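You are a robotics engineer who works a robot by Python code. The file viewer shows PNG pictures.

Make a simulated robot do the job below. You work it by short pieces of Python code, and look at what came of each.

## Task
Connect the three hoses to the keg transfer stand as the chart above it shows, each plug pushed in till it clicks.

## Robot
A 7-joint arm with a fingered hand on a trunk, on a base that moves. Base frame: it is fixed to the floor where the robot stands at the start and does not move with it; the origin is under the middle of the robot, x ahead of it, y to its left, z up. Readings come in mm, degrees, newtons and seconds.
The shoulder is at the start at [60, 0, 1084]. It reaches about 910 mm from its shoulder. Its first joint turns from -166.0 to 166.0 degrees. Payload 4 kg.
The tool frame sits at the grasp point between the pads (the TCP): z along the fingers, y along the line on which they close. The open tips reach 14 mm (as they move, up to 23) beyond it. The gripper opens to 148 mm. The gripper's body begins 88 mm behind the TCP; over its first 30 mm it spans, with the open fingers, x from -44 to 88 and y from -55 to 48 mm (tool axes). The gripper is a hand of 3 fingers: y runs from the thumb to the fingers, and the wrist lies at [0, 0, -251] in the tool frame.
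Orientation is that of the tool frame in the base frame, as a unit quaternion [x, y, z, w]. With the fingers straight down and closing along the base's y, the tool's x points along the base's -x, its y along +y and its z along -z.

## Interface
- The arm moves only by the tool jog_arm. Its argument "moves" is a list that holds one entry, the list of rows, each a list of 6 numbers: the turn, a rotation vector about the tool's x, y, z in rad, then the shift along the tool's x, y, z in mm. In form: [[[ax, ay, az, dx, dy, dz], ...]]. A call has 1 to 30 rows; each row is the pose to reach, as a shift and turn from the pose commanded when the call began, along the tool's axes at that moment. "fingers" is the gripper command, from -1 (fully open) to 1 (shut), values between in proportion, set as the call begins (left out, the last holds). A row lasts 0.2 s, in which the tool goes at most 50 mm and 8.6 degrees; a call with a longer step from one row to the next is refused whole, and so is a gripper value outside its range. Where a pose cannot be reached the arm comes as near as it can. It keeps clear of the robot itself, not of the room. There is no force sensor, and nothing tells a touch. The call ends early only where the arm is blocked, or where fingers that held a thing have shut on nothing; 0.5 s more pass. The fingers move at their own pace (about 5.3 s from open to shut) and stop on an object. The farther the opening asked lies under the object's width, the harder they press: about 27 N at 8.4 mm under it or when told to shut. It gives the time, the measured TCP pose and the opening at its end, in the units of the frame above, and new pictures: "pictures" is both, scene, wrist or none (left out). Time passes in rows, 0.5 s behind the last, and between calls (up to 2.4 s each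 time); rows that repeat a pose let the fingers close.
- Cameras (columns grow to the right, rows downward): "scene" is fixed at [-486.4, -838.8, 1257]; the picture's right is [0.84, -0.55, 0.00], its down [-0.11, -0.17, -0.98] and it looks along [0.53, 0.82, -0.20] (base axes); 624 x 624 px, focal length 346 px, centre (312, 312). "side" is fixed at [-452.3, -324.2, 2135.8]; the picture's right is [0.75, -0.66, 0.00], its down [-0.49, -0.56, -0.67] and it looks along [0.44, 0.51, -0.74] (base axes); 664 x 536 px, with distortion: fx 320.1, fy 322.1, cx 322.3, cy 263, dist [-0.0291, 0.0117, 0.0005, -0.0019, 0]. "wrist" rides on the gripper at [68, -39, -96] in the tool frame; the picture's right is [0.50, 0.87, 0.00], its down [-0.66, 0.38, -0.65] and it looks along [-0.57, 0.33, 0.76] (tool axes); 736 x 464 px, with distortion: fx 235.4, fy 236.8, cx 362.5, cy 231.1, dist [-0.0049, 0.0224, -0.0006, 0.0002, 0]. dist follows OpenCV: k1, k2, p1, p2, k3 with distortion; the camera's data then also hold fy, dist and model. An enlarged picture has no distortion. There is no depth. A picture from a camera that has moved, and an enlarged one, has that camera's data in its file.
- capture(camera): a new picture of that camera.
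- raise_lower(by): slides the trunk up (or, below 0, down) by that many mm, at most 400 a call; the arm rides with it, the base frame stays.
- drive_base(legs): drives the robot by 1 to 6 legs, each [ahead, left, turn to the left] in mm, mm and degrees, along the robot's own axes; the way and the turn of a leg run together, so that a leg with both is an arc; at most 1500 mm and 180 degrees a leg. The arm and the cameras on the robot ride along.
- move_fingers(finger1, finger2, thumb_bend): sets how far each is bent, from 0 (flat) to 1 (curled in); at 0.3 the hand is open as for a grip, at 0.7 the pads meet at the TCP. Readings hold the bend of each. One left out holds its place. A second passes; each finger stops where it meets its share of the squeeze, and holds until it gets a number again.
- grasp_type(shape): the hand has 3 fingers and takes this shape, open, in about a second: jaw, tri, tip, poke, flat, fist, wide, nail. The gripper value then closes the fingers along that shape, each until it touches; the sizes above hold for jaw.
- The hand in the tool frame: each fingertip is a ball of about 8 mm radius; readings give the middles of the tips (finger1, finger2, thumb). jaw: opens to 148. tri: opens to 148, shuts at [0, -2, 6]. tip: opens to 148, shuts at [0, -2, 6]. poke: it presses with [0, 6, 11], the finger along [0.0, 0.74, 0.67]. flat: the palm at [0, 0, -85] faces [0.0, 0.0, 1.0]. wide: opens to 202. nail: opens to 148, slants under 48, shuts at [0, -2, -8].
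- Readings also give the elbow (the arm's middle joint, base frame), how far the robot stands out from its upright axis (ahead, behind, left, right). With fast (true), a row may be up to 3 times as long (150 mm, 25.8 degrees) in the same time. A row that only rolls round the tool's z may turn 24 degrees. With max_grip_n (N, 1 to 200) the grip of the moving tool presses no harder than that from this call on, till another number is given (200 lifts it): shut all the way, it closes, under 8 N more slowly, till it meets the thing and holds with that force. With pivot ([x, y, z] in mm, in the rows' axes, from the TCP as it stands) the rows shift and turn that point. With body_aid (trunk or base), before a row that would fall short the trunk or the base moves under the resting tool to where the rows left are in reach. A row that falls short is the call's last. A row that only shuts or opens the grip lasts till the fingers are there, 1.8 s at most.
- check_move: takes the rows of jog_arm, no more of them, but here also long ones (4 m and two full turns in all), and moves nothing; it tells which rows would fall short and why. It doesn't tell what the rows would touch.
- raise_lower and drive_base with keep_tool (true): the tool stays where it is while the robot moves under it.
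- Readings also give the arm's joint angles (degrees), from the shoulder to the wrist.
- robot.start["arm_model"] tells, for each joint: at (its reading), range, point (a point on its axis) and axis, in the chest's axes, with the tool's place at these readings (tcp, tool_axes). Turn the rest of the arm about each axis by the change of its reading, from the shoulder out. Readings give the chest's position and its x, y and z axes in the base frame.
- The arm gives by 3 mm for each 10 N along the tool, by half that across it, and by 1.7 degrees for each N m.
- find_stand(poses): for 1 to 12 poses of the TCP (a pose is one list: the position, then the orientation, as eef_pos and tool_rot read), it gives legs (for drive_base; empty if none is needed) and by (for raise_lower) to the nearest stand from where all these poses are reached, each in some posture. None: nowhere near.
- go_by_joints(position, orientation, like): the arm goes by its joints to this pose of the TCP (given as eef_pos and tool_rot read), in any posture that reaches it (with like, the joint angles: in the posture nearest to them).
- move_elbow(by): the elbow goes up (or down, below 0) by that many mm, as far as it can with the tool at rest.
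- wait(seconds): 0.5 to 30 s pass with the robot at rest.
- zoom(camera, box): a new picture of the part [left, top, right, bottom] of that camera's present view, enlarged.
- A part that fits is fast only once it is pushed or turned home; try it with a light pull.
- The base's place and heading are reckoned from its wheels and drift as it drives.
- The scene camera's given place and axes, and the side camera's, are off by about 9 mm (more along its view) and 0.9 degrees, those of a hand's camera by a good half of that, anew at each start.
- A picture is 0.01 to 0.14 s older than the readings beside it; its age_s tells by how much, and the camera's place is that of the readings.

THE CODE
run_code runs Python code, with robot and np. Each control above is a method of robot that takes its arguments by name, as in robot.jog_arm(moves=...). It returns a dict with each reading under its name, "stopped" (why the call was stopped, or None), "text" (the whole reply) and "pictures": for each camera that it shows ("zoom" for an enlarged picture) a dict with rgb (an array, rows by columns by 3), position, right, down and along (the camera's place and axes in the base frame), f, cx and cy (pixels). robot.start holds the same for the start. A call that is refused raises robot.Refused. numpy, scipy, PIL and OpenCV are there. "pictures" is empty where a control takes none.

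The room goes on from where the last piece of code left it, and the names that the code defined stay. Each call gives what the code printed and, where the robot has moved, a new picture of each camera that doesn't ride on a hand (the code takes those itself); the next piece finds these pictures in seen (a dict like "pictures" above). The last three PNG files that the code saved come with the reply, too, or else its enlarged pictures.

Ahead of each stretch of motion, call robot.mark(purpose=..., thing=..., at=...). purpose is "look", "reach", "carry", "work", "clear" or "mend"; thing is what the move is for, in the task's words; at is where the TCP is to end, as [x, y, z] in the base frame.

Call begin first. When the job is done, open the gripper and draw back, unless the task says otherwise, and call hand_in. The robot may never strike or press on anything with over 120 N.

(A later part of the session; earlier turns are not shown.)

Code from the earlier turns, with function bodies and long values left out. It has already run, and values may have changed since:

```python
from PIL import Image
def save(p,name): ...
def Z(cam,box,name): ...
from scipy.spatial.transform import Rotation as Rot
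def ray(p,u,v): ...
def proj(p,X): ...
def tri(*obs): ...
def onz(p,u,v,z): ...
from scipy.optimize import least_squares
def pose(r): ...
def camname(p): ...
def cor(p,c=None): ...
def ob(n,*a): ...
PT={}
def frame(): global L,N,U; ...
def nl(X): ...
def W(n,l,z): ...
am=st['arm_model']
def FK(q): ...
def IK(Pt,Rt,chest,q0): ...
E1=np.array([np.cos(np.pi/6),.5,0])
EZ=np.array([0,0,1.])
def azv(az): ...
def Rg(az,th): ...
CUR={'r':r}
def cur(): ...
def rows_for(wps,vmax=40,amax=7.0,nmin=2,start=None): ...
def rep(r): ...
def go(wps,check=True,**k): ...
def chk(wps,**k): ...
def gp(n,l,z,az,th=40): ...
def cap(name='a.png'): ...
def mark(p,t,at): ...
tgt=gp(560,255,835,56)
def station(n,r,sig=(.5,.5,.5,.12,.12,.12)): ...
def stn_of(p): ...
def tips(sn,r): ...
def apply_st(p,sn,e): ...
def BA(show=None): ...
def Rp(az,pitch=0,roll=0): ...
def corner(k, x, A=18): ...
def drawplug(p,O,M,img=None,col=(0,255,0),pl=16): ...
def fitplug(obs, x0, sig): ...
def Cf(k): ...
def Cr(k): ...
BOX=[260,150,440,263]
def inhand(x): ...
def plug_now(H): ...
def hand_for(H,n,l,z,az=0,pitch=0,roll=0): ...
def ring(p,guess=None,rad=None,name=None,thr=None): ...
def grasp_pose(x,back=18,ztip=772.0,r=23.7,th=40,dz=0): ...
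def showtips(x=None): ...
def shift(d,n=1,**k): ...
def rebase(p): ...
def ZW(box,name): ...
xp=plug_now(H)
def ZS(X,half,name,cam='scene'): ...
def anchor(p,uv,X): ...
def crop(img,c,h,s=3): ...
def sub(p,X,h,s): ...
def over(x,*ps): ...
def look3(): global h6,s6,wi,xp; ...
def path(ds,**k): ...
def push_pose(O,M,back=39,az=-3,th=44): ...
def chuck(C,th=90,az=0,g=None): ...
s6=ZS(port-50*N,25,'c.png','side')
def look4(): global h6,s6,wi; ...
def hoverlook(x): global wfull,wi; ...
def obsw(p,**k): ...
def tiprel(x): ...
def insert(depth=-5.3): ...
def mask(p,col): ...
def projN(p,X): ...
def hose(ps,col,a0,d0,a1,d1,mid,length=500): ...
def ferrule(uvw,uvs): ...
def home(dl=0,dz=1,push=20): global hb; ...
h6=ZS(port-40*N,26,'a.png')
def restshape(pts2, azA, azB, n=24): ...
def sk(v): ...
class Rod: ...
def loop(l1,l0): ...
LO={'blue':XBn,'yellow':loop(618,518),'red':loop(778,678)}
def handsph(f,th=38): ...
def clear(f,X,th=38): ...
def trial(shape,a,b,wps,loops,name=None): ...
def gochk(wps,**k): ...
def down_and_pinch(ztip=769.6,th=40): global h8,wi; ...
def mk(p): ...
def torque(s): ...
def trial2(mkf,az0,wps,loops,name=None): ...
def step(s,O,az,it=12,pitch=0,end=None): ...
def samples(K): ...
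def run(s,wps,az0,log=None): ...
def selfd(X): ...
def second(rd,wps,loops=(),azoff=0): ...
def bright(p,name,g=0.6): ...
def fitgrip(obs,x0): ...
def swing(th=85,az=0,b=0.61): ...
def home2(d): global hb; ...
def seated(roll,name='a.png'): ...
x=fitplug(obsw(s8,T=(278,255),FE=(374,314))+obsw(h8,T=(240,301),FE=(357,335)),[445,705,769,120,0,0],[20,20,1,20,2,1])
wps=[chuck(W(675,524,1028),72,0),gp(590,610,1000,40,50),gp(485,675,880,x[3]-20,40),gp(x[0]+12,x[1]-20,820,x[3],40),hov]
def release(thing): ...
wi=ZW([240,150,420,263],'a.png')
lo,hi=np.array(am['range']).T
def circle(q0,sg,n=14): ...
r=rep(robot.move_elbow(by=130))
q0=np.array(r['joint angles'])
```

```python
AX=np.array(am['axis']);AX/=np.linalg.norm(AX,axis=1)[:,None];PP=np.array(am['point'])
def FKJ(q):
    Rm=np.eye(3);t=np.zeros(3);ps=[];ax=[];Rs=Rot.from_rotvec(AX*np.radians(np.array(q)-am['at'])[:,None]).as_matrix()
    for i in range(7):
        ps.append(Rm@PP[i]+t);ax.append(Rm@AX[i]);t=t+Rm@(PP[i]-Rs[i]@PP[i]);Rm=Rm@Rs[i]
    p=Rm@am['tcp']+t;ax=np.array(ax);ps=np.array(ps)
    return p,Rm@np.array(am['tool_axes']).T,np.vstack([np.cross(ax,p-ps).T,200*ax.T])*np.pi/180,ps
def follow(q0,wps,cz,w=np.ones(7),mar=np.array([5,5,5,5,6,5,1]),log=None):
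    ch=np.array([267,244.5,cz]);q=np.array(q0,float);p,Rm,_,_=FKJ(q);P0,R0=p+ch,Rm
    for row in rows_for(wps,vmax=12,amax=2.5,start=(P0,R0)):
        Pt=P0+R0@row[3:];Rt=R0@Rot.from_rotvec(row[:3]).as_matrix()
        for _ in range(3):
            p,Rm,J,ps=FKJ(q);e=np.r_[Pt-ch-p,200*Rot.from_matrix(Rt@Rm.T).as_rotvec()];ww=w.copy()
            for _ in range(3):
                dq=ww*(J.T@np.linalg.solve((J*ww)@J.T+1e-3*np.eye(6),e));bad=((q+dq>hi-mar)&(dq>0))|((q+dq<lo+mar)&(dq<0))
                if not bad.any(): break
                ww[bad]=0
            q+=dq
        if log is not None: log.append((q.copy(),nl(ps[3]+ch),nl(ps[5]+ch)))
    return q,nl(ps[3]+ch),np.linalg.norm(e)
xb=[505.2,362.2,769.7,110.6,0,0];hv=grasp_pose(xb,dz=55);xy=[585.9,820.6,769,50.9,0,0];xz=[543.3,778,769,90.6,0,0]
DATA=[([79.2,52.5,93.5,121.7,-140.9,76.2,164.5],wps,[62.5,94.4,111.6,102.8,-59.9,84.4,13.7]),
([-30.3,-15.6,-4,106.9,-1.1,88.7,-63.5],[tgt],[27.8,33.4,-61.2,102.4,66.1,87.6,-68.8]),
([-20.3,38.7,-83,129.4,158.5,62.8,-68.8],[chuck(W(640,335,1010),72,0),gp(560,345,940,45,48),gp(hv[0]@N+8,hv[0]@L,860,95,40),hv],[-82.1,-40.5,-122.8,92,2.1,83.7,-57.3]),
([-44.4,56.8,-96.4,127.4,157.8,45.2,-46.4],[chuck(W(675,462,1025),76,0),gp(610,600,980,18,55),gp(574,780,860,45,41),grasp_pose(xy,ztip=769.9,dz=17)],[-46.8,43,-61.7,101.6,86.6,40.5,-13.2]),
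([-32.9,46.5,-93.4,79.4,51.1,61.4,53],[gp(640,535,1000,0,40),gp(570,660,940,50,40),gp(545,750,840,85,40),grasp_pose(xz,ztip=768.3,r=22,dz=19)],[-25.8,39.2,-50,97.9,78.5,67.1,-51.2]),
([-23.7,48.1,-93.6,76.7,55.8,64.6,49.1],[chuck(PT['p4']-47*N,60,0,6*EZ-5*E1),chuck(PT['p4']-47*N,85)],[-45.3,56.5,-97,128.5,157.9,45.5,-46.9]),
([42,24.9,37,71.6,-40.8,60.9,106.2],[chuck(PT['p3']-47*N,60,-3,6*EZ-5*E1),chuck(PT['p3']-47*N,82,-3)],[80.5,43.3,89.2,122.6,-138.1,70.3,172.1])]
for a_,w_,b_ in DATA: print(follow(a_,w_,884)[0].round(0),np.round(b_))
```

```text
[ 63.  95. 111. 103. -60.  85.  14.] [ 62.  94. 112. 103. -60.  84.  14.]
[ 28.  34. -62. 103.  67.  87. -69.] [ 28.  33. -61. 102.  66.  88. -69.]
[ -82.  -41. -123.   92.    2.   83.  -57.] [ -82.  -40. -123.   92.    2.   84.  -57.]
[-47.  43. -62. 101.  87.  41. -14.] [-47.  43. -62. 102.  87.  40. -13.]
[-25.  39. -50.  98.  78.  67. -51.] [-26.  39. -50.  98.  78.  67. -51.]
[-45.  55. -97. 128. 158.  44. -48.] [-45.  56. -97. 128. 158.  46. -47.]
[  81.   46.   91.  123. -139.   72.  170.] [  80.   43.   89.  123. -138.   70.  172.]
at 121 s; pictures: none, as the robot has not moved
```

```python
x=fitplug(obsw(wi,f1=(393,222),f0=(429,252),fm1=(455,284),fm2=(456,297),r2=(234,361),r1=(248,376),r0=(287,409),rm1=(322,440),T=(479,186)),np.r_[x[:2],769.2,x[3:]],[15,15,.6,8,2,10])
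def ins(l,n=722): return gp(n,l,988,-9,37)
def seq_y(): return [gp(x[0]+10,x[1]-15,770,126),gp(x[0]+10,x[1]-15,810,126),gp(470,690,920,70),gp(580,635,990,8),gp(650,618,990,-9,38),ins(618),chuck(PT['p2']-47*N,60),chuck(PT['p2']-47*N,84)]
def seq_r1(): return [chuck(W(675,620,1030),72),gp(560,590,1000,45,48),gp(440,510,890,130,36),gp(426,474,820,170,36),gp(426,474,770,170,36)]
def seq_r2(): return [gp(420,478,797,168,36),gp(410,610,830,132,37),gp(440,765,900,76,38),gp(545,810,975,16,38),gp(645,778,990,-9,36),ins(778),chuck(PT['p0']-47*N,60),chuck(PT['p0']-47*N,84)]
def seq_r3(): return [chuck(W(675,780,1030),72),gp(560,760,1010,50,46),gp(450,660,930,140,36),gp(420,560,850,215,36),gp(420,530,770,230,38)]
def seq_r4(): return [gp(420,530,800,230,38),gp(400,640,860,170,38),gp(470,720,960,80,38),gp(590,685,995,8,38),gp(650,678,990,-9,38),ins(678),chuck(PT['p1']-47*N,60),chuck(PT['p1']-47*N,84)]
def armclr(log,loops):
    m=1e9
    for q,e,w_ in log:
        S=e+np.linspace(0,1,9)[:,None]*(w_-e);rad=np.array([65,62,62,50,48,46,45,45,47])
        for k in loops: m=min(m,(np.linalg.norm(S[:,None]-LO[k][None],axis=2)-rad[:,None]).min()-4)
    return round(m)
def IKs(Pt,Rt,cz,q0,j3):
    ch=np.array([267,244.5,cz])
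    def f(q):
        p,r_,_,_=FKJ(q);return np.r_[p+ch-Pt,200*Rot.from_matrix(Rt.T@r_).as_rotvec(),(q[2]-j3)]
    return least_squares(f,np.array(q0,float)).x
for cz in(960,1010):
  for j3 in(30,0,-30,-60):
    q=IKs(*gp(x[0]+10,x[1]-15,860,126),cz,[15+.8*j3,30,j3,100,42-.4*j3,70,-68],j3);out=[]
    for sq,lp in[(seq_y,['blue']),(seq_r1,['blue','yellow']),(seq_r2,['blue','yellow']),(seq_r3,['blue','yellow']),(seq_r4,['blue','yellow'])]:
        log=[];q,e,err=follow(q,sq(),cz,log=log);out.append(f"[z{min(l[1][2] for l in log):.0f} n{min(l[1][0] for l in log):.0f} c{armclr(log,lp)} e{err:.0f} J2 {q[1]:.0f} J3 {q[2]:.0f} J5 {q[4]:.0f} J7 {q[6]:.0f}]")
    print(cz,j3,*out)
```

```text
fit [451.86 692.97 770.77 129.15  -0.42  -0.07] sd [0.18 0.22 0.4  0.48 0.79 1.12] res [-0.74  1.48 -0.53  0.76  0.16 -0.19  0.17 -0.   -0.15  1.    2.94  0.56  0.75 -0.68 -2.2  -3.86 -1.39  0.67]
960 30 [z1116 n133 c74 e0 J2 61 J3 80 J5 -152 J7 171] [z925 n331 c12 e0 J2 94 J3 97 J5 -56 J7 -40] [z942 n319 c16 e0 J2 61 J3 67 J5 -144 J7 171] [z978 n389 c46 e0 J2 74 J3 78 J5 -55 J7 -87] [z1051 n179 c52 e0 J2 62 J3 77 J5 -150 J7 171]
960 0 [z998 n136 c74 e0 J2 84 J3 -95 J5 -25 J7 166] [z1011 n102 c12 e0 J2 45 J3 -47 J5 -146 J7 47] [z1054 n42 c16 e0 J2 -62 J3 -111 J5 -146 J7 170] [z1033 n395 c49 e0 J2 -73 J3 -102 J5 -55 J7 -87] [z1052 n180 c52 e59 J2 -33 J3 -142 J5 -111 J7 168]
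960 -30 [z1042 n134 c74 e0 J2 76 J3 -90 J5 -13 J7 147] [z1054 n113 c106 e116 J2 -19 J3 -141 J5 -157 J7 62] [z1153 n196 c83 e0 J2 -51 J3 -127 J5 45 J7 -0] [z1026 n322 c87 e248 J2 -79 J3 -88 J5 110 J7 -171] [z1026 n258 c85 e0 J2 -36 J3 -138 J5 46 J7 15]
960 -60 [z962 n64 c74 e0 J2 91 J3 -99 J5 148 J7 -1] [z974 n108 c12 e0 J2 49 J3 -54 J5 38 J7 -137] [z980 n66 c16 e0 J2 87 J3 -96 J5 75 J7 71] [z986 n96 c49 e0 J2 45 J3 -38 J5 10 J7 -152] [z1120 n91 c52 e0 J2 42 J3 -53 J5 55 J7 51]
1010 30 [z1002 n137 c74 e0 J2 92 J3 -91 J5 -17 J7 166] [z1014 n114 c12 e0 J2 56 J3 -51 J5 -137 J7 40] [z1037 n-6 c16 e0 J2 85 J3 -86 J5 23 J7 122] [z1047 n117 c49 e0 J2 67 J3 63 J5 -52 J7 -93] [z1013 n121 c52 e0 J2 90 J3 -90 J5 -22 J7 171]
1010 0 [z1039 n137 c74 e0 J2 85 J3 -87 J5 -7 J7 151] [z1051 n118 c12 e0 J2 52 J3 -45 J5 -141 J7 44] [z1025 n74 c16 e0 J2 87 J3 -88 J5 55 J7 93] [z1035 n110 c49 e0 J2 47 J3 23 J5 -25 J7 -117] [z1012 n121 c52 e0 J2 90 J3 -90 J5 -22 J7 171]
1010 -30 [z1175 n142 c74 e0 J2 58 J3 -68 J5 30 J7 93] [z1183 n139 c12 e0 J2 46 J3 -32 J5 -150 J7 52] [z1039 n60 c16 e0 J2 85 J3 -85 J5 13 J7 132] [z1050 n119 c49 e0 J2 73 J3 69 J5 -57 J7 -90] [z1012 n121 c52 e0 J2 90 J3 -90 J5 -22 J7 171]
1010 -60 [z966 n73 c74 e0 J2 98 J3 -96 J5 156 J7 -0] [z977 n118 c12 e0 J2 63 J3 -61 J5 50 J7 -146] [z978 n61 c16 e0 J2 96 J3 -97 J5 85 J7 71] [z985 n89 c49 e0 J2 59 J3 -52 J5 26 J7 -165] [z950 n85 c52 e0 J2 101 J3 -99 J5 137 J7 21]
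at 121 s; pictures: none, as the robot has not moved
```

```python
for cz in(915,945):
  for j3 in(0,-25,-45,-65):
    q=IKs(*gp(x[0]+10,x[1]-15,860,128),cz,[15+.8*j3,30,j3,100,42-.4*j3,70,-68],j3);out=[]
    for sq,lp in[(seq_y,['blue']),(seq_r1,['blue','yellow']),(seq_r2,['blue','yellow']),(seq_r3,['blue','yellow']),(seq_r4,['blue','yellow'])]:
        log=[];q,e,err=follow(q,sq(),cz,log=log);out.append(f"[z{min(l[1][2] for l in log):.0f} n{min(l[1][0] for l in log):.0f} J4m{min(l[0][3] for l in log):.0f} J6m{min(l[0][5] for l in log):.0f} e{err:.0f} J3 {q[2]:.0f} J5 {q[4]:.0f} J7 {q[6]:.0f}]")
    print(cz,j3,*out)
qa=np.array(CUR['r']['joint angles']);ch=np.array([267,244.5,945])
qm=IKs(*gp(450,680,910,128),945,[46,33,41,103,22,60,-52],45);qe=IKs(*gp(455,680,900,128),945,[-25,30,-50,100,60,80,-75],-50);print(qm,qe)
for a_,b_ in[(qa,qe),(qa,qm),(qm,qe)]: print([nl(FKJ(a_+s*(b_-a_))[0]+ch).round(0).tolist() for s in(0,.25,.5,.75,1)])
```

```text
915 0 [z1112 n122 J4m66 J6m28 e0 J3 83 J5 -145 J7 171] [z904 n322 J4m103 J6m62 e0 J3 99 J5 -49 J7 -40] [z938 n256 J4m12 J6m34 e0 J3 63 J5 -136 J7 171] [z966 n352 J4m84 J6m58 e0 J3 76 J5 -47 J7 -92] [z1061 n158 J4m54 J6m35 e0 J3 77 J5 -142 J7 171]
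915 -25 [z995 n129 J4m66 J6m-25 e0 J3 -98 J5 -33 J7 166] [z1008 n109 J4m103 J6m-25 e0 J3 -139 J5 -7 J7 -88] [z1167 n186 J4m64 J6m26 e59 J3 -142 J5 -115 J7 170] [z994 n278 J4m84 J6m39 e0 J3 -104 J5 -47 J7 -92] [z1060 n158 J4m54 J6m35 e47 J3 -142 J5 -109 J7 168]
915 -45 [z1045 n130 J4m66 J6m-21 e0 J3 -92 J5 -17 J7 143] [z1057 n109 J4m103 J6m-20 e0 J3 -139 J5 -7 J7 -88] [z1167 n186 J4m64 J6m26 e59 J3 -142 J5 -115 J7 170] [z994 n278 J4m84 J6m39 e0 J3 -104 J5 -47 J7 -92] [z1060 n158 J4m54 J6m35 e47 J3 -142 J5 -109 J7 168]
915 -65 [z942 n62 J4m66 J6m31 e0 J3 -105 J5 138 J7 4] [z953 n105 J4m103 J6m28 e0 J3 -53 J5 33 J7 -133] [z956 n68 J4m12 J6m16 e0 J3 -100 J5 74 J7 70] [z961 n94 J4m84 J6m17 e0 J3 -40 J5 7 J7 -152] [z1087 n87 J4m54 J6m-27 e0 J3 -62 J5 58 J7 47]
945 0 [z997 n132 J4m71 J6m-27 e0 J3 -96 J5 -27 J7 166] [z1009 n99 J4m110 J6m-75 e111 J3 -141 J5 -158 J7 63] [z1039 n186 J4m48 J6m-103 e0 J3 -101 J5 28 J7 -19] [z1013 n417 J4m88 J6m-105 e252 J3 -84 J5 113 J7 -169] [z1013 n263 J4m60 J6m-108 e0 J3 -136 J5 47 J7 12]
945 -25 [z995 n135 J4m71 J6m-27 e0 J3 -97 J5 -28 J7 167] [z1007 n98 J4m110 J6m-74 e115 J3 -139 J5 -157 J7 62] [z1067 n116 J4m10 J6m-88 e138 J3 40 J5 97 J7 -69] [z1069 n9 J4m12 J6m-96 e1081 J3 -874 J5 994 J7 141] [z1239 n9 J4m12 J6m-109 e1026 J3 -874 J5 958 J7 142]
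945 -45 [z1073 n134 J4m71 J6m-22 e0 J3 -87 J5 -3 J7 131] [z1084 n115 J4m110 J6m-75 e111 J3 -141 J5 -158 J7 63] [z1043 n186 J4m47 J6m-99 e0 J3 -101 J5 28 J7 -18] [z1015 n416 J4m88 J6m-105 e252 J3 -85 J5 113 J7 -170] [z1015 n263 J4m60 J6m-108 e0 J3 -136 J5 47 J7 12]
945 -65 [z943 n64 J4m71 J6m32 e0 J3 -103 J5 143 J7 4] [z954 n112 J4m105 J6m29 e0 J3 -56 J5 38 J7 -137] [z965 n62 J4m14 J6m14 e0 J3 -98 J5 78 J7 69] [z970 n93 J4m87 J6m16 e0 J3 -42 J5 11 J7 -154] [z976 n84 J4m60 J6m10 e0 J3 -98 J5 136 J7 8]
[ 49.19  28.42  45.    97.79  21.29  69.11 -47.39] [-21.11  31.92 -50.    97.51  57.06  90.9  -75.71]
[[449.0, 685.0, 859.0], [280.0, 652.0, 737.0], [257.0, 597.0, 721.0], [332.0, 623.0, 760.0], [453.0, 683.0, 911.0]]
[[449.0, 685.0, 859.0], [390.0, 683.0, 843.0], [371.0, 675.0, 845.0], [392.0, 677.0, 866.0], [448.0, 683.0, 921.0]]
[[448.0, 683.0, 921.0], [438.0, 677.0, 883.0], [436.0, 672.0, 867.0], [443.0, 673.0, 875.0], [453.0, 683.0, 911.0]]
at 121 s; pictures: none, as the robot has not moved
```

```python
pm=gp(450,680,925,128);pe=gp(464,678,860,129)
qm=IKs(*pm,945,qm,38);qe=IKs(*pe,945,qe,-72);print(qm,qe)
for a_,b_ in[(qa,qm),(qm,qe)]: print([nl(FKJ(a_+s*(b_-a_))[0]+ch).round(0).tolist() for s in(0,.25,.5,.75,1)])
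mark('mend','lift the arm off the hoses and raise the elbow',pe[0])
rep(robot.raise_lower(by=60))
def gj(p,q):
    r=rep(robot.go_by_joints(position=[float(v) for v in p[0]],orientation=[float(v) for v in Rot.from_matrix(p[1]).as_quat()],like=[float(v) for v in q]));print('elbow',nl(np.array(r['elbow'])));return r
r=gj(pm,qm)
if abs(r['joint angles'][2]-38)<25: r=gj(pe,qe)
```

```text
[ 44.36  25.3   38.    96.42  25.32  72.42 -49.49] [-30.42  51.41 -72.    97.84  73.01 105.18 -87.83]
[[449.0, 685.0, 859.0], [384.0, 681.0, 837.0], [365.0, 670.0, 838.0], [389.0, 673.0, 866.0], [448.0, 683.0, 936.0]]
[[448.0, 683.0, 936.0], [436.0, 671.0, 877.0], [435.0, 661.0, 838.0], [448.0, 659.0, 831.0], [462.0, 681.0, 871.0]]
t 122.6 stop None tcp [450.89 683.8  860.8 ] az 126.55 tilt 40.0 roll 0.38 
 q [62.6, 93.9, 111.1, 102.7, -59.5, 84.0, 13.5] bend [0.3, 0.62, 0.62] tips [[71.3, 40.9, 5.5], [-19.2, 11.5, 6.1], [0.5, -22.7, 6.6]] trunk 944.3
t 125.2 stop None tcp [448.12 682.51 936.7 ] az 127.88 tilt 39.92 roll -0.06 
 q [43.5, 25.2, 37.1, 96.7, 25.7, 72.2, -49.8] bend [0.3, 0.62, 0.62] tips [[71.3, 40.9, 5.5], [-19.7, 10.6, 5.6], [0.5, -22.7, 6.6]] trunk 947.7
elbow [ 290.5   393.37 1241.  ]
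t 128.0 stop None tcp [461.12 680.54 871.8 ] az 129.1 tilt 39.77 roll 0.11 
 q [-29.1, 48.0, -67.7, 98.1, 70.2, 101.3, -86.8] bend [0.3, 0.62, 0.62] tips [[71.3, 40.9, 5.5], [-19.7, 10.6, 5.6], [0.5, -22.7, 6.6]] trunk 947.2
elbow [ 257.16  613.12 1161.6 ]
at 128 s; pictures: scene, side
```

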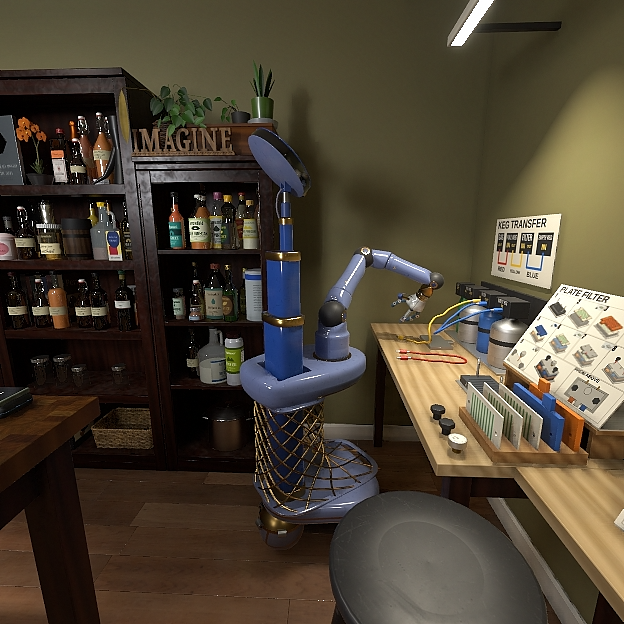

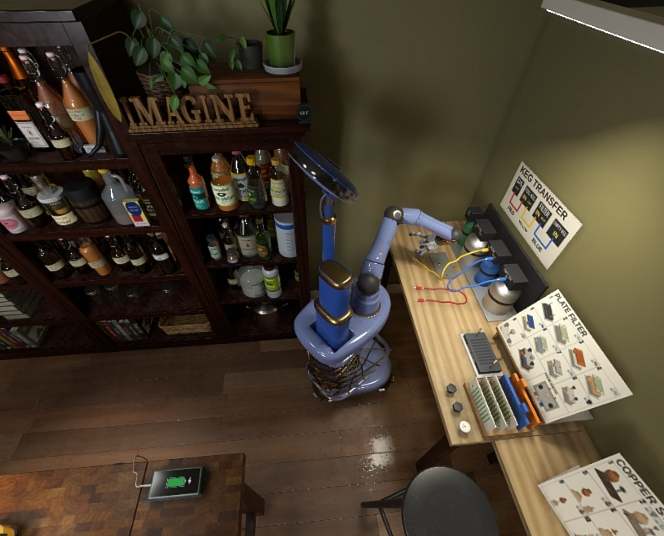

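```python
s8=ZS(W(455,690,770),22,'b.png','side');h8=ZS(W(455,690,770),22,'c.png')
wi=ZW([230,130,380,224],'a.png');bright(wi,'a.png',.75)
Image.fromarray(drawplug(h8,W(x[0],x[1],769.3),Rp(*x[3:]))).save('c.png');Image.fromarray(drawplug(s8,W(x[0],x[1],769.3),Rp(*x[3:]))).save('b.png')
```

```text
at 128 s; pictures: a.png, c.png, b.png
```

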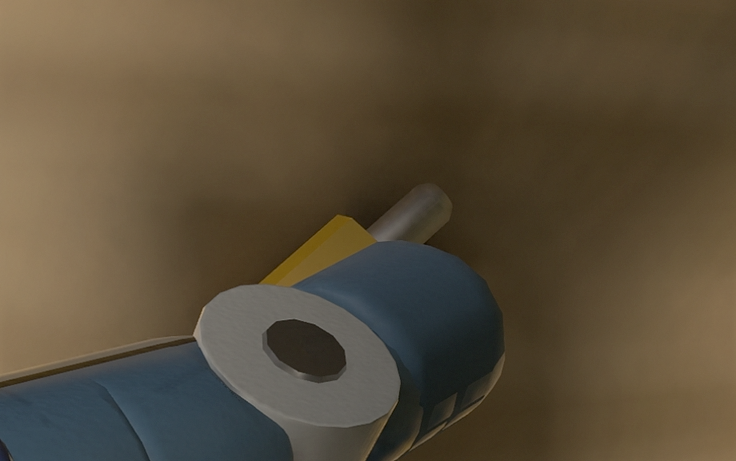

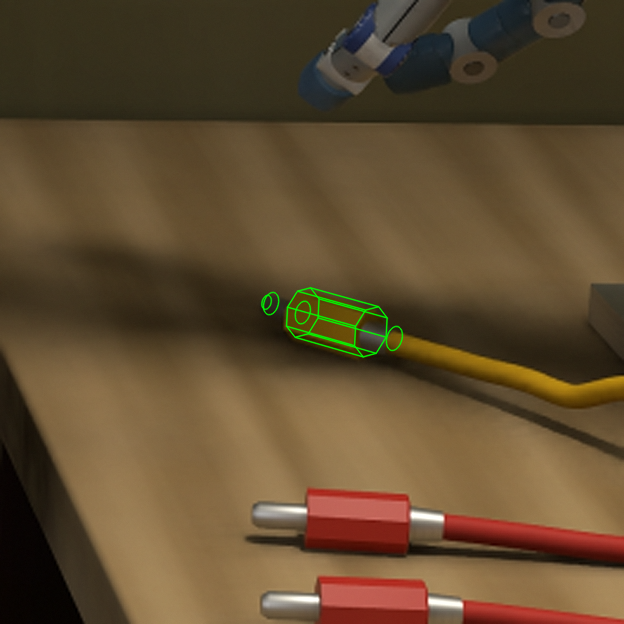

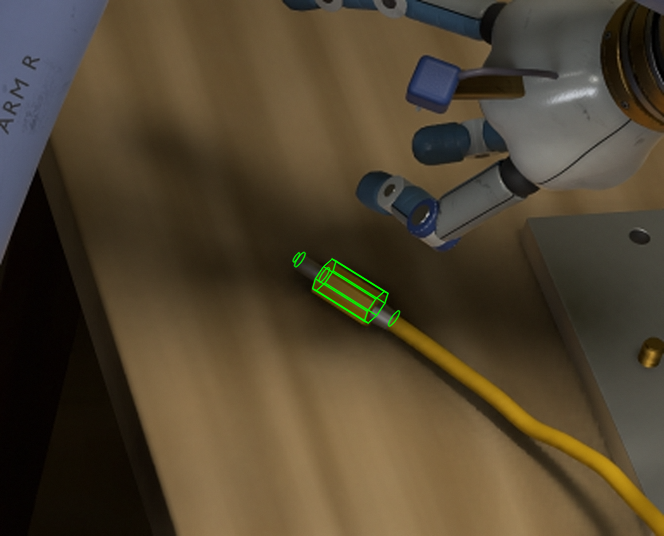

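```python
x=fitplug(obsw(wi,T=(438,198))+obsw(s8,T=(298,262),FE=(392,322))+obsw(h8,FE=(391,342)),np.r_[x[:2],769.2,x[3:]],[5,5,.5,2,1,1])
mark('reach','second yellow hose plug',grasp_pose(x,ztip=768.8,r=22.5)[0])
r=go([grasp_pose(x,ztip=768.8,r=22.5,dz=14)],vmax=25)
wi=ZW(BOX,'a.png');bright(wi,'a.png',.75)
```

```text
fit [450.98 694.24 768.67 128.31   0.74  -0.07] sd [0.22 0.37 0.43 0.71 0.66 1.  ] res [-2.96  1.54 -2.7  -5.54 -1.37 -2.58 -0.4  -0.41]
4 rows
t 129.4 stop None tcp [458.81 683.18 793.8 ] az 128.28 tilt 40.24 roll -0.01 
 q [-24.8, 52.0, -57.9, 101.9, 73.0, 92.6, -92.3] bend [0.3, 0.62, 0.62] tips [[71.3, 40.9, 5.5], [-19.7, 10.6, 5.6], [0.5, -22.7, 6.6]] trunk 947.8
at 129 s; pictures: scene, side, a.png
```

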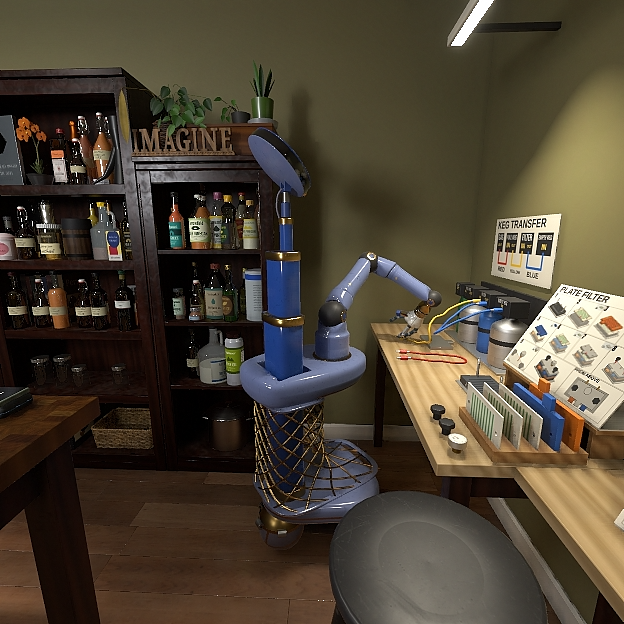

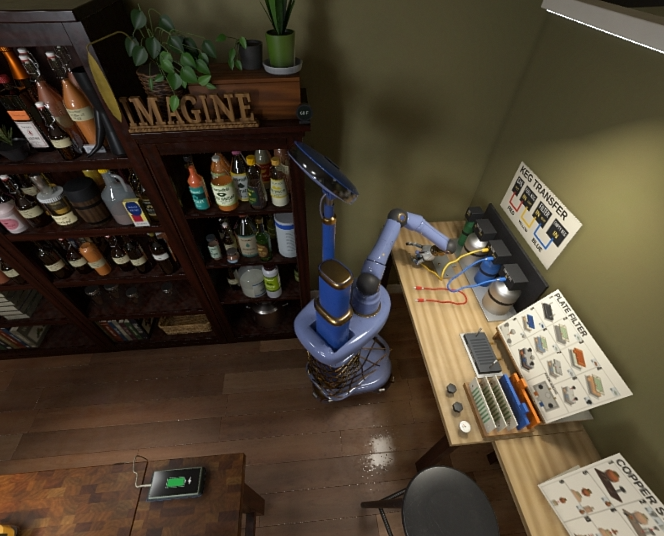

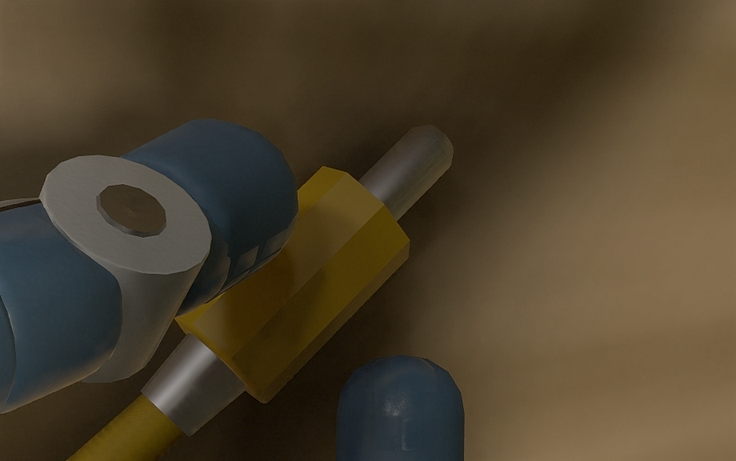

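```python
o_=obsw(wi,f2=(323,166),f1=(347,172),f0=(383,203),fm1=(410,239),fm2=(409,257),rm2=(265,403),r2=(175,317),T=(436,142),FE=(166,413))
fitplug(o_,np.r_[x[:2],769.0,x[3:]],[5,5,4,5,1,3])
x=fitplug(o_,np.r_[x[:2],769.0,x[3:]],[5,5,.4,5,1,3]);tiprel(x)
def down_and_pinch(ztip=768.6,th=40):
    global wi,h8
    go([grasp_pose(x,ztip=ztip,r=22.5,dz=7,th=th),grasp_pose(x,ztip=ztip,r=22.5,th=th)],vmax=6);tiprel(x)
    P,R=cur();tp=[P+R@np.array(t) for t in CUR['r']['fingertips'][1:]];m=np.mean([Rp(x[3]).T@(t-W(*x[:3])) for t in tp],0);zt=np.mean(tp,0)[2];print('tip z',zt)
    if abs(m[1])<2.2 and zt<770.1:
        rep(robot.move_fingers(finger2=0.7,thumb_bend=0.66));tiprel(x)
    else: print('NOT PINCHED',m)
    wi=ZW(BOX,'a.png');bright(wi,'a.png',.75);h8=ZS(W(x[0],x[1],775),22,'b.png')
down_and_pinch()
```

```text
fit [451.75 693.79 770.38 129.17   0.93  -0.76] sd [0.15 0.24 0.44 0.41 0.65 1.06] res [-0.16 -0.04 -1.08  0.57  0.12  1.11 -0.43  0.78  0.23 -0.28  3.19  0.32 -1.45 -4.44 -0.23  0.1  -0.14  1.88]
fit [451.95 694.17 769.63 129.09   0.76  -0.72] sd [0.12 0.18 0.3  0.41 0.65 1.06] res [-0.29  0.51 -1.24  1.02 -0.25  1.33 -1.02  0.81 -0.44 -0.28  3.47 -0.58 -0.59 -4.84 -1.15  0.85  0.76  0.91]
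tip fwd,left,up [-18.32 -17.34  12.54]
tip fwd,left,up [-16.48  21.58  12.3 ]
3 rows
t 130.5 stop None tcp [462.66 682.66 781.5 ] az 128.77 tilt 40.17 roll -0.13 
 q [-24.1, 54.1, -57.6, 100.8, 74.1, 93.1, -93.3] bend [0.3, 0.62, 0.62] tips [[71.3, 40.9, 5.5], [-19.9, 12.0, 6.1], [-0.4, -22.8, 5.9]] trunk 947.2
tip fwd,left,up [-20.41 -21.36   0.19]
tip fwd,left,up [-20.78  18.53   0.1 ]
tip z 769.5023384154242
t 131.8 stop None tcp [462.63 682.88 780.8 ] az 128.81 tilt 40.12 roll -0.04 
 q [-24.1, 54.2, -57.6, 100.9, 74.2, 92.9, -93.4] bend [0.3, 0.68, 0.6] tips [[71.3, 40.9, 5.5], [-9.5, 3.7, 8.3], [-0.3, -23.1, 4.3]] trunk 946.1
tip fwd,left,up [-15.04  -9.12   0.91]
tip fwd,left,up [-21.66  18.72   0.57]
at 132 s; pictures: scene, side, a.png, b.png
```

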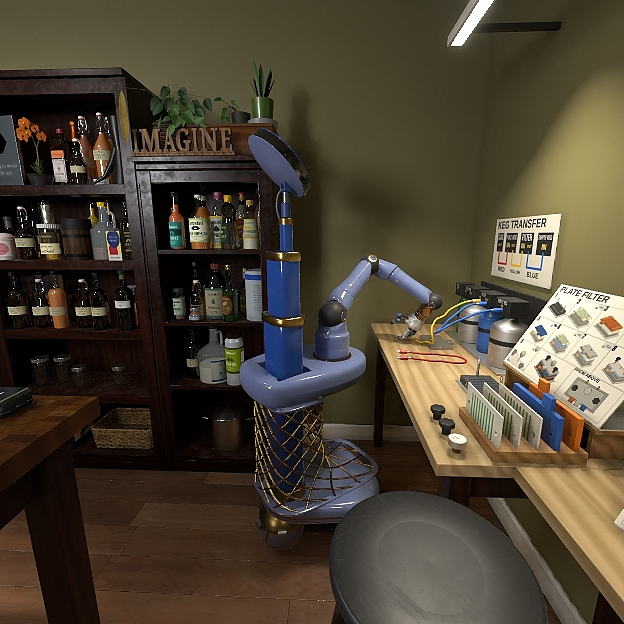

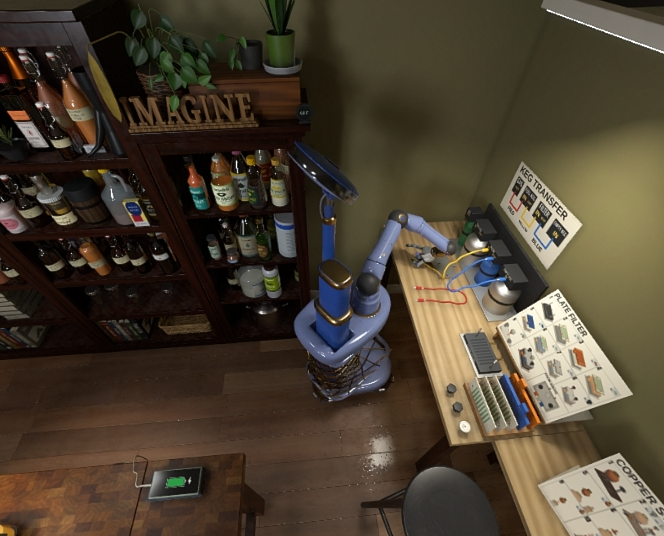

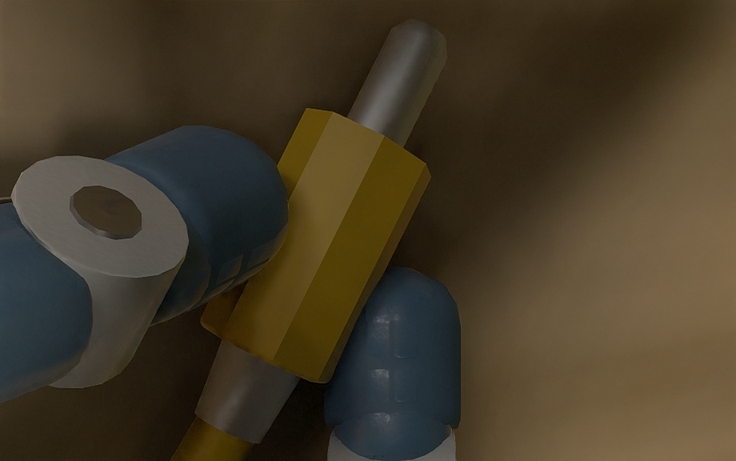

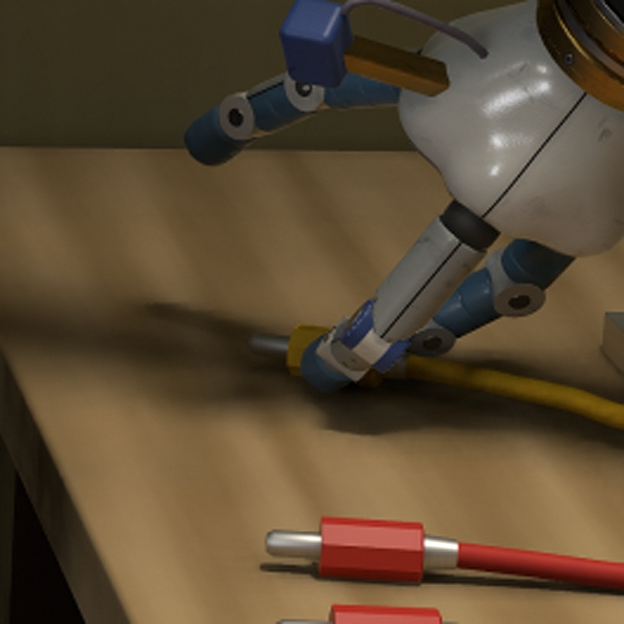

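```python
x=fitgrip(obsw(wi,f2=(306,108),f1=(333,112),f0=(385,135),fm1=(426,164),fm2=(431,177),r2=(200,321),r0=(272,362),T=(421,38),FE=(228,430)),x);H=inhand(x)
port=PT['p2'];pn=nl(port);print(pn)
mark('carry','yellow hose plug to FULL KEG OUT',W(700,pn[1],1000))
def lift25():
    global wi
    path([(0,0,4),(0,0,12),(0,0,20),(0,0,25)]);wi=ZW(BOX,'a.png');bright(wi,'a.png',.7)
lift25()
```

```text
grip fit [444.08 686.09 770.05 149.46  -1.13  -0.54] res [-0.18  0.57 -0.24  0.15 -0.52  0.78 -0.29 -0.48  0.03  0.35 -0.28  0.6   0.96 -0.78  0.86  0.09  0.29 -0.93 -0.69]
 tip in plug frame [-19.96 -14.27  -0.24]
 tip in plug frame [-16.46  14.13  -0.32]
[744.92 618.34 986.04]
t 133.0 stop None tcp [463.63 682.87 806.  ] az 128.69 tilt 40.1 roll -0.07 
 q [-24.8, 51.2, -58.8, 100.4, 72.0, 94.0, -91.2] bend [0.3, 0.69, 0.62] tips [[71.3, 40.9, 5.5], [-8.0, 1.7, 8.9], [0.1, -24.4, 7.1]] trunk 946.1
at 133 s; pictures: scene, side, a.png
```

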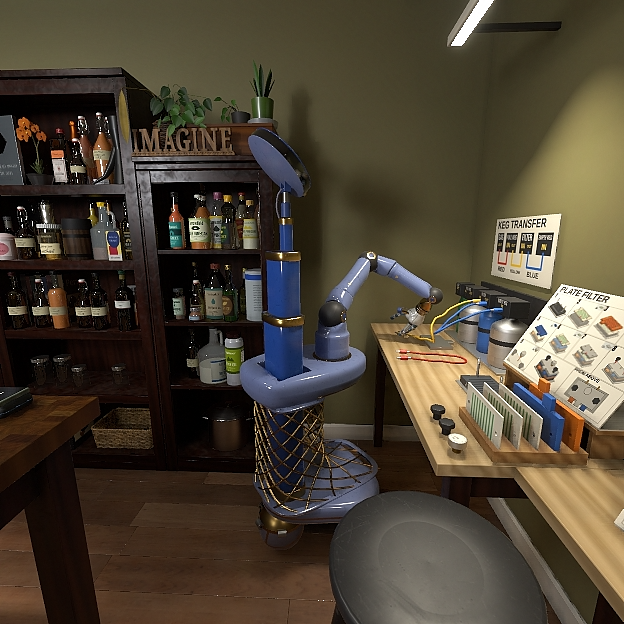

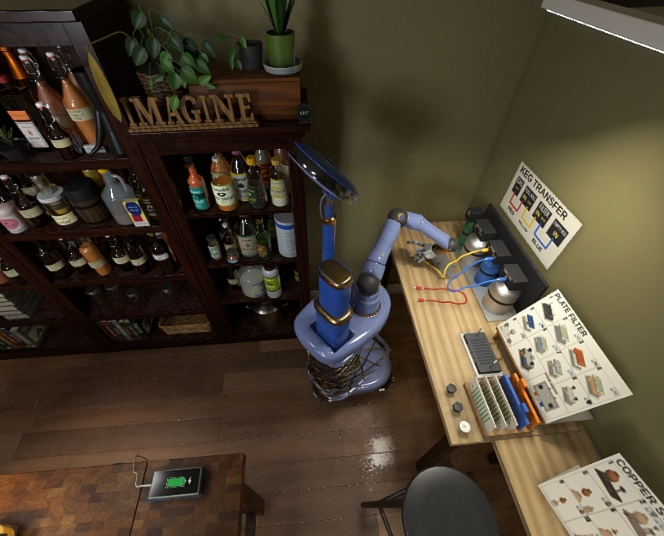

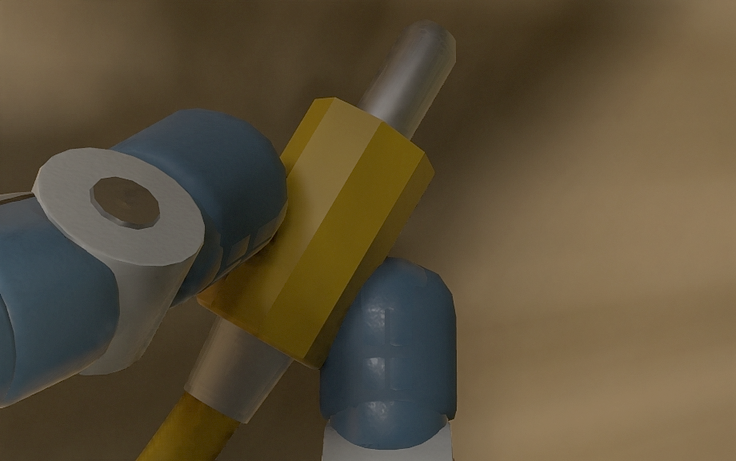

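```python
x=fitgrip(obsw(wi,f2=(315,98),f1=(335,97),f0=(383,122),fm1=(426,153),fm2=(435,172),r2=(195,299),r0=(259,337),rm1=(303,361),T=(431,38),FE=(217,407)),plug_now(H));H=inhand(x);ro=x[5]
wps=[hand_for(H,455,690,850,x[3]-15,0,ro),hand_for(H,490,685,930,85,0,ro),hand_for(H,595,638,992,16,0,ro),hand_for(H,668,pn[1],989,0,0,ro),hand_for(H,pn[0]-25,pn[1],pn[2]+1,0,-2,ro)]
def predict(seqs,cz=None):
    q=np.array(CUR['r']['joint angles']);cz=cz or CUR['r']['chest position'][2]
    for w_ in seqs:
        log=[];q,e,err=follow(q,w_,cz,log=log)
        print(f"zmin {min(l[1][2] for l in log):.0f} n {min(l[1][0] for l in log):.0f}..{max(l[1][0] for l in log):.0f} J6min {min(l[0][5] for l in log):.0f} maxstep {np.abs(np.diff([l[0] for l in log],axis=0)).max():.0f} err {err:.0f}",q.round(0),e.round(0))
for az in(0,8):
    predict([wps+[hand_for(H,pn[0]-5,pn[1],pn[2],0,0,ro)],[chuck(port-47*N,60,az),chuck(port-47*N,84,az)],seq_r1(),seq_r2(),seq_r3(),seq_r4()]);print()
```

```text
grip fit [444.14 687.25 794.46 144.67  -1.45  -6.32] res [-2.18 -0.91  0.57 -0.6   1.29 -1.9   0.08 -0.42 -0.58  0.25 -2.01 -0.12 -0.97 -1.02  1.68  1.44  1.23 -1.92 -3.28  2.63  4.6 ]
 tip in plug frame [-18.9  -13.2   -1.12]
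 tip in plug frame [-17.08  14.12  -0.55]
zmin 1075 n 70..276 J6min 60 maxstep 3 err 0 [ -34.   69. -104.   75.   68.   67.   66.] [ 255.  672. 1075.]
zmin 945 n 143..251 J6min 31 maxstep 5 err 0 [ -55.   92. -102.  118.  143.   32.    3.] [144. 728. 945.]
zmin 956 n 111..317 J6min 28 maxstep 7 err 0 [ -12.   48.  -56.  106.   38.   88. -137.] [ 317.  568. 1155.]
zmin 1070 n 63..353 J6min 52 maxstep 18 err 136 [ -13.   73. -142.   11.   98.   78.  101.] [ 339.  614. 1073.]
zmin 1056 n 240..338 J6min 75 maxstep 158 err 871 [-17.  45.  72.  11. -99.  75.  82.] [ 240.  609. 1175.]
zmin 1167 n 236..240 J6min 76 maxstep 10 err 333 [ -17.   48.   77.   11. -113.  108.   92.] [ 240.  617. 1167.]

zmin 1075 n 70..276 J6min 60 maxstep 3 err 0 [ -34.   69. -104.   75.   68.   67.   66.] [ 255.  672. 1075.]
zmin 976 n 154..251 J6min 39 maxstep 6 err 0 [-53.  86. -99. 122. 156.  42. -15.] [155. 726. 976.]
zmin 985 n 102..319 J6min 19 maxstep 8 err 0 [  -8.   45.  -50.  106.   34.   85. -133.] [ 319.  549. 1168.]
zmin 1069 n 73..354 J6min 41 maxstep 13 err 137 [ -13.   72. -130.   11.   87.   76.  101.] [ 343.  612. 1070.]
zmin 989 n 330..422 J6min 77 maxstep 38 err 542 [   7.   87. -134.   11.  100.   86.  101.] [422. 534. 989.]
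zmin 978 n 315..430 J6min 84 maxstep 117 err 363 [ -2.  59. -30.  11.   4.  96. 368.] [ 367.  568. 1093.]
at 133 s; pictures: none, as the robot has not moved
```

```python
r=gochk(wps,vmax=30,amax=7.5);BOX2=[270,110,470,236];look3()
```

```text
25 every row is in reach
fingertips at the last pose, as now bent (base frame): [[969.0, 25.0, 1046.0], [924.0, 73.0, 987.0], [941.0, 94.0, 985.0]]
25 rows
t 138.5 stop None tcp [702.13 612.53 999.6 ] az -15.44 tilt 39.77 roll 0.29 
 q [-36.9, 67.9, -104.0, 77.4, 66.5, 68.0, 65.5] bend [0.3, 0.69, 0.62] tips [[71.3, 40.9, 5.5], [-6.8, 3.0, 9.3], [0.1, -24.4, 7.1]] trunk 947.1
elbow [ 242.36  676.37 1084.6 ]
pred [-24.48   1.92   1.85] [ 0.24 -1.86 -6.57]
at 139 s; pictures: scene, side, a.png, b.png, c.png
```

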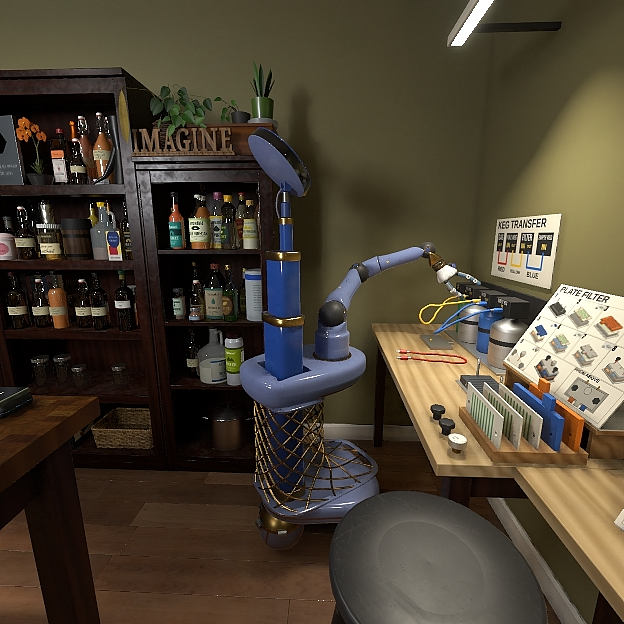

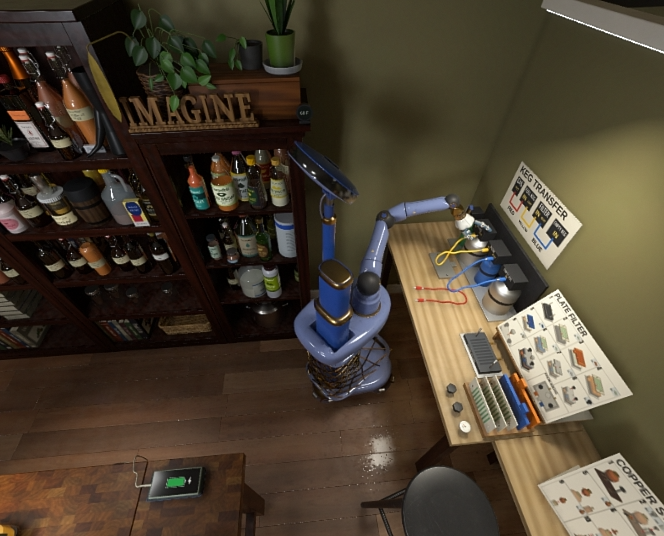

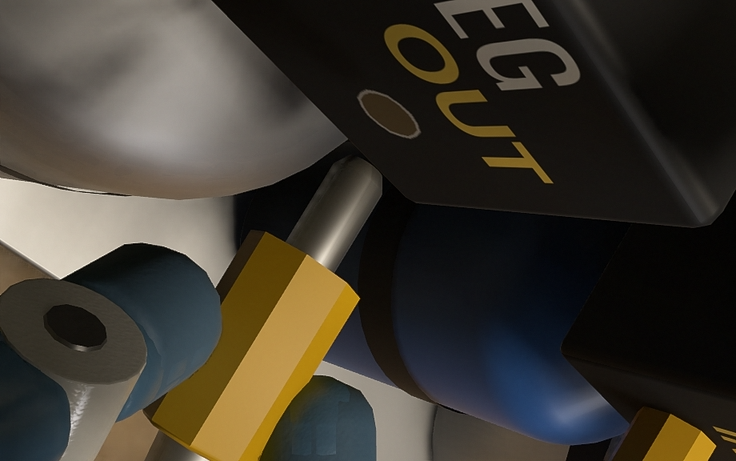

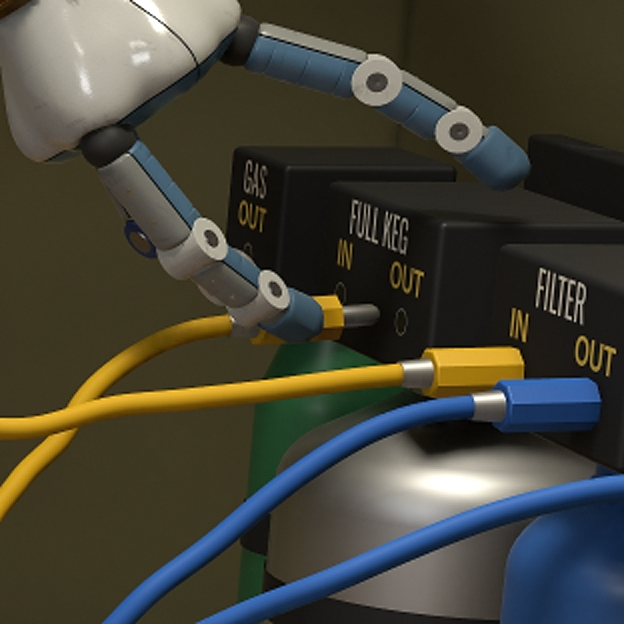

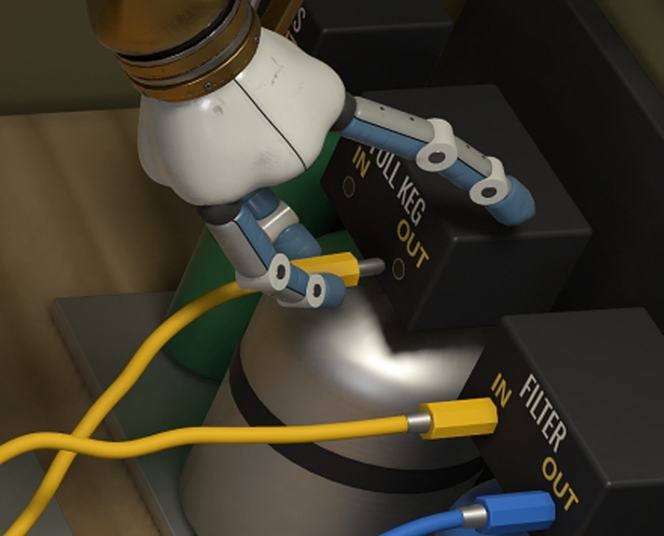

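```python
A=anchor(wi,ring(wi,(389,114),39),port);B=anchor(h6,ring(h6,(401,322),17),port);C=anchor(s6,ring(s6,(399,269),13),port)
x=fitplug(obsw(A,f2=(250,230),f1=(266,231),f0=(308,255),fm1=(348,283),fm2=(360,299),r0=(190,447),r1=(152,422),T=(362,172))+obsw(B,T=(374,313),FE=(232,325))+obsw(C,T=(380,265)),xp,[5,5,5,10,10,20])
print(x[:3]-pn);over(x,A,B,C)
```

```text
((388.51739501953125, 113.68971252441406), (24.872188568115234, 60.221900939941406), 125.49120330810547)
anchor wrist [-1.84 -1.62  0.02]
((400.90203857421875, 321.43719482421875), (11.1289701461792, 25.738008499145508), 1.249061942100525)
anchor scene [0.05 0.03 0.29]
((398.105224609375, 268.5502624511719), (11.152973175048828, 19.954023361206055), 177.91053771972656)
anchor side [ 0.08 -0.15 -0.09]
fit [719.46 618.13 988.04   3.18   4.96 -10.55] sd [0.09 0.17 0.27 0.4  0.54 1.16] res [ 1.43 -0.28  0.07  1.46 -0.93  0.31 -0.91  0.29  0.09 -1.19  1.6  -0.86  1.06 -1.87 -0.47  0.42 -1.31 -0.65 -4.75 -0.03 -0.98 -0.97]
[-25.47  -0.21   1.99]
at 139 s; pictures: a.png, b.png, c.png
```

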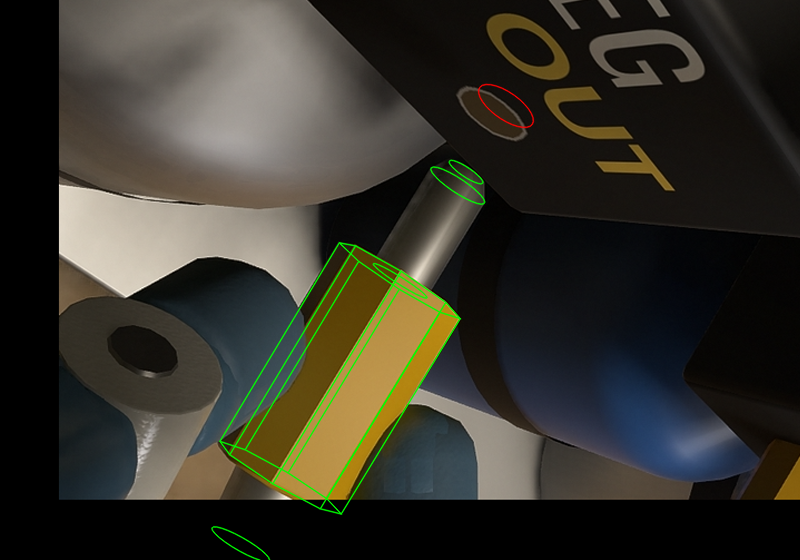

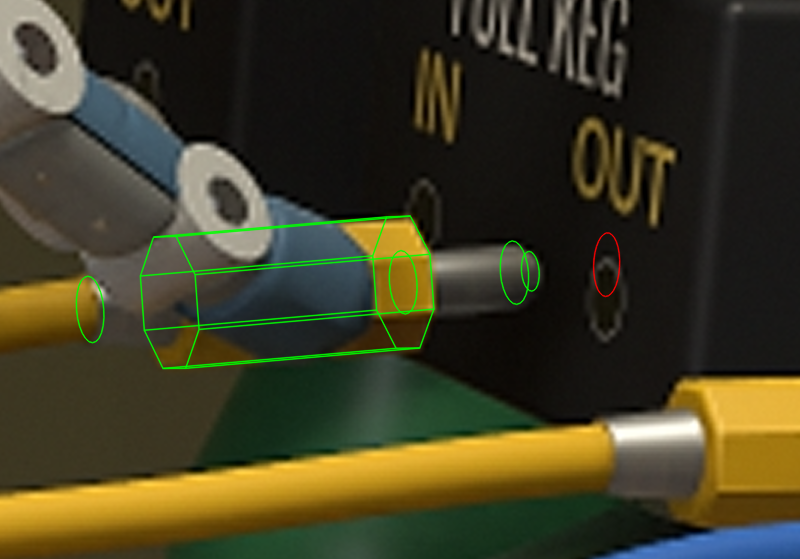

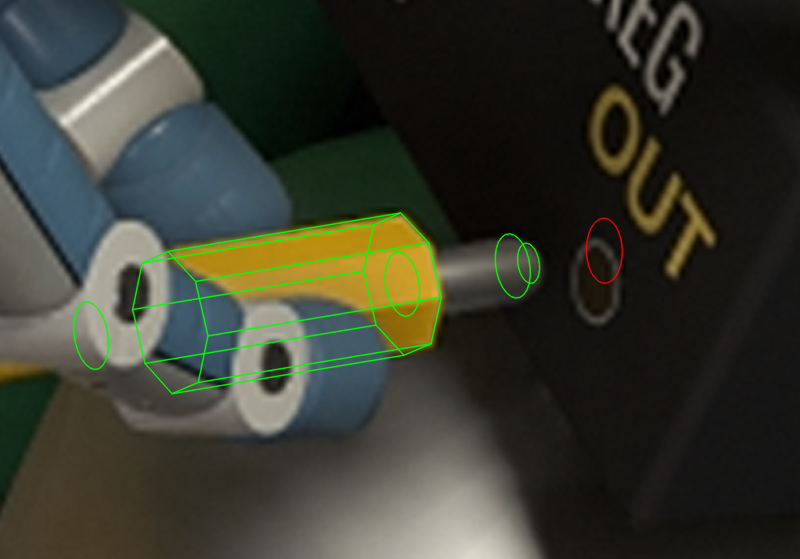

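```python
H=inhand(x)
pe=hand_for(H,pn[0]-5,pn[1],pn[2],0,0.7,x[5]);print('finger1',nl(pe[0]+pe[1]@np.array(CUR['r']['fingertips'][0])))
mark('work','push yellow plug into FULL KEG OUT',pe[0])
r=insert();look3()
ha=Z('scene',[400,275,500,365],'b.png');sa=Z('side',[415,222,505,295],'c.png')
```

```text
finger1 [ 789.91  592.6  1042.4 ]
t 140.5 stop None tcp [718.55 614.19 997.1 ] az -17.79 tilt 35.61 roll 1.45 
 q [-28.6, 68.2, -102.9, 64.2, 65.3, 76.2, 73.0] bend [0.3, 0.69, 0.62] tips [[71.3, 40.9, 5.5], [-7.7, 1.9, 8.4], [0.1, -24.4, 7.1]] trunk 946.7
pred [-9.68  0.52 -1.77] [ -0.05   0.66 -10.31]
at 141 s; pictures: scene, side, a.png, b.png, c.png
```

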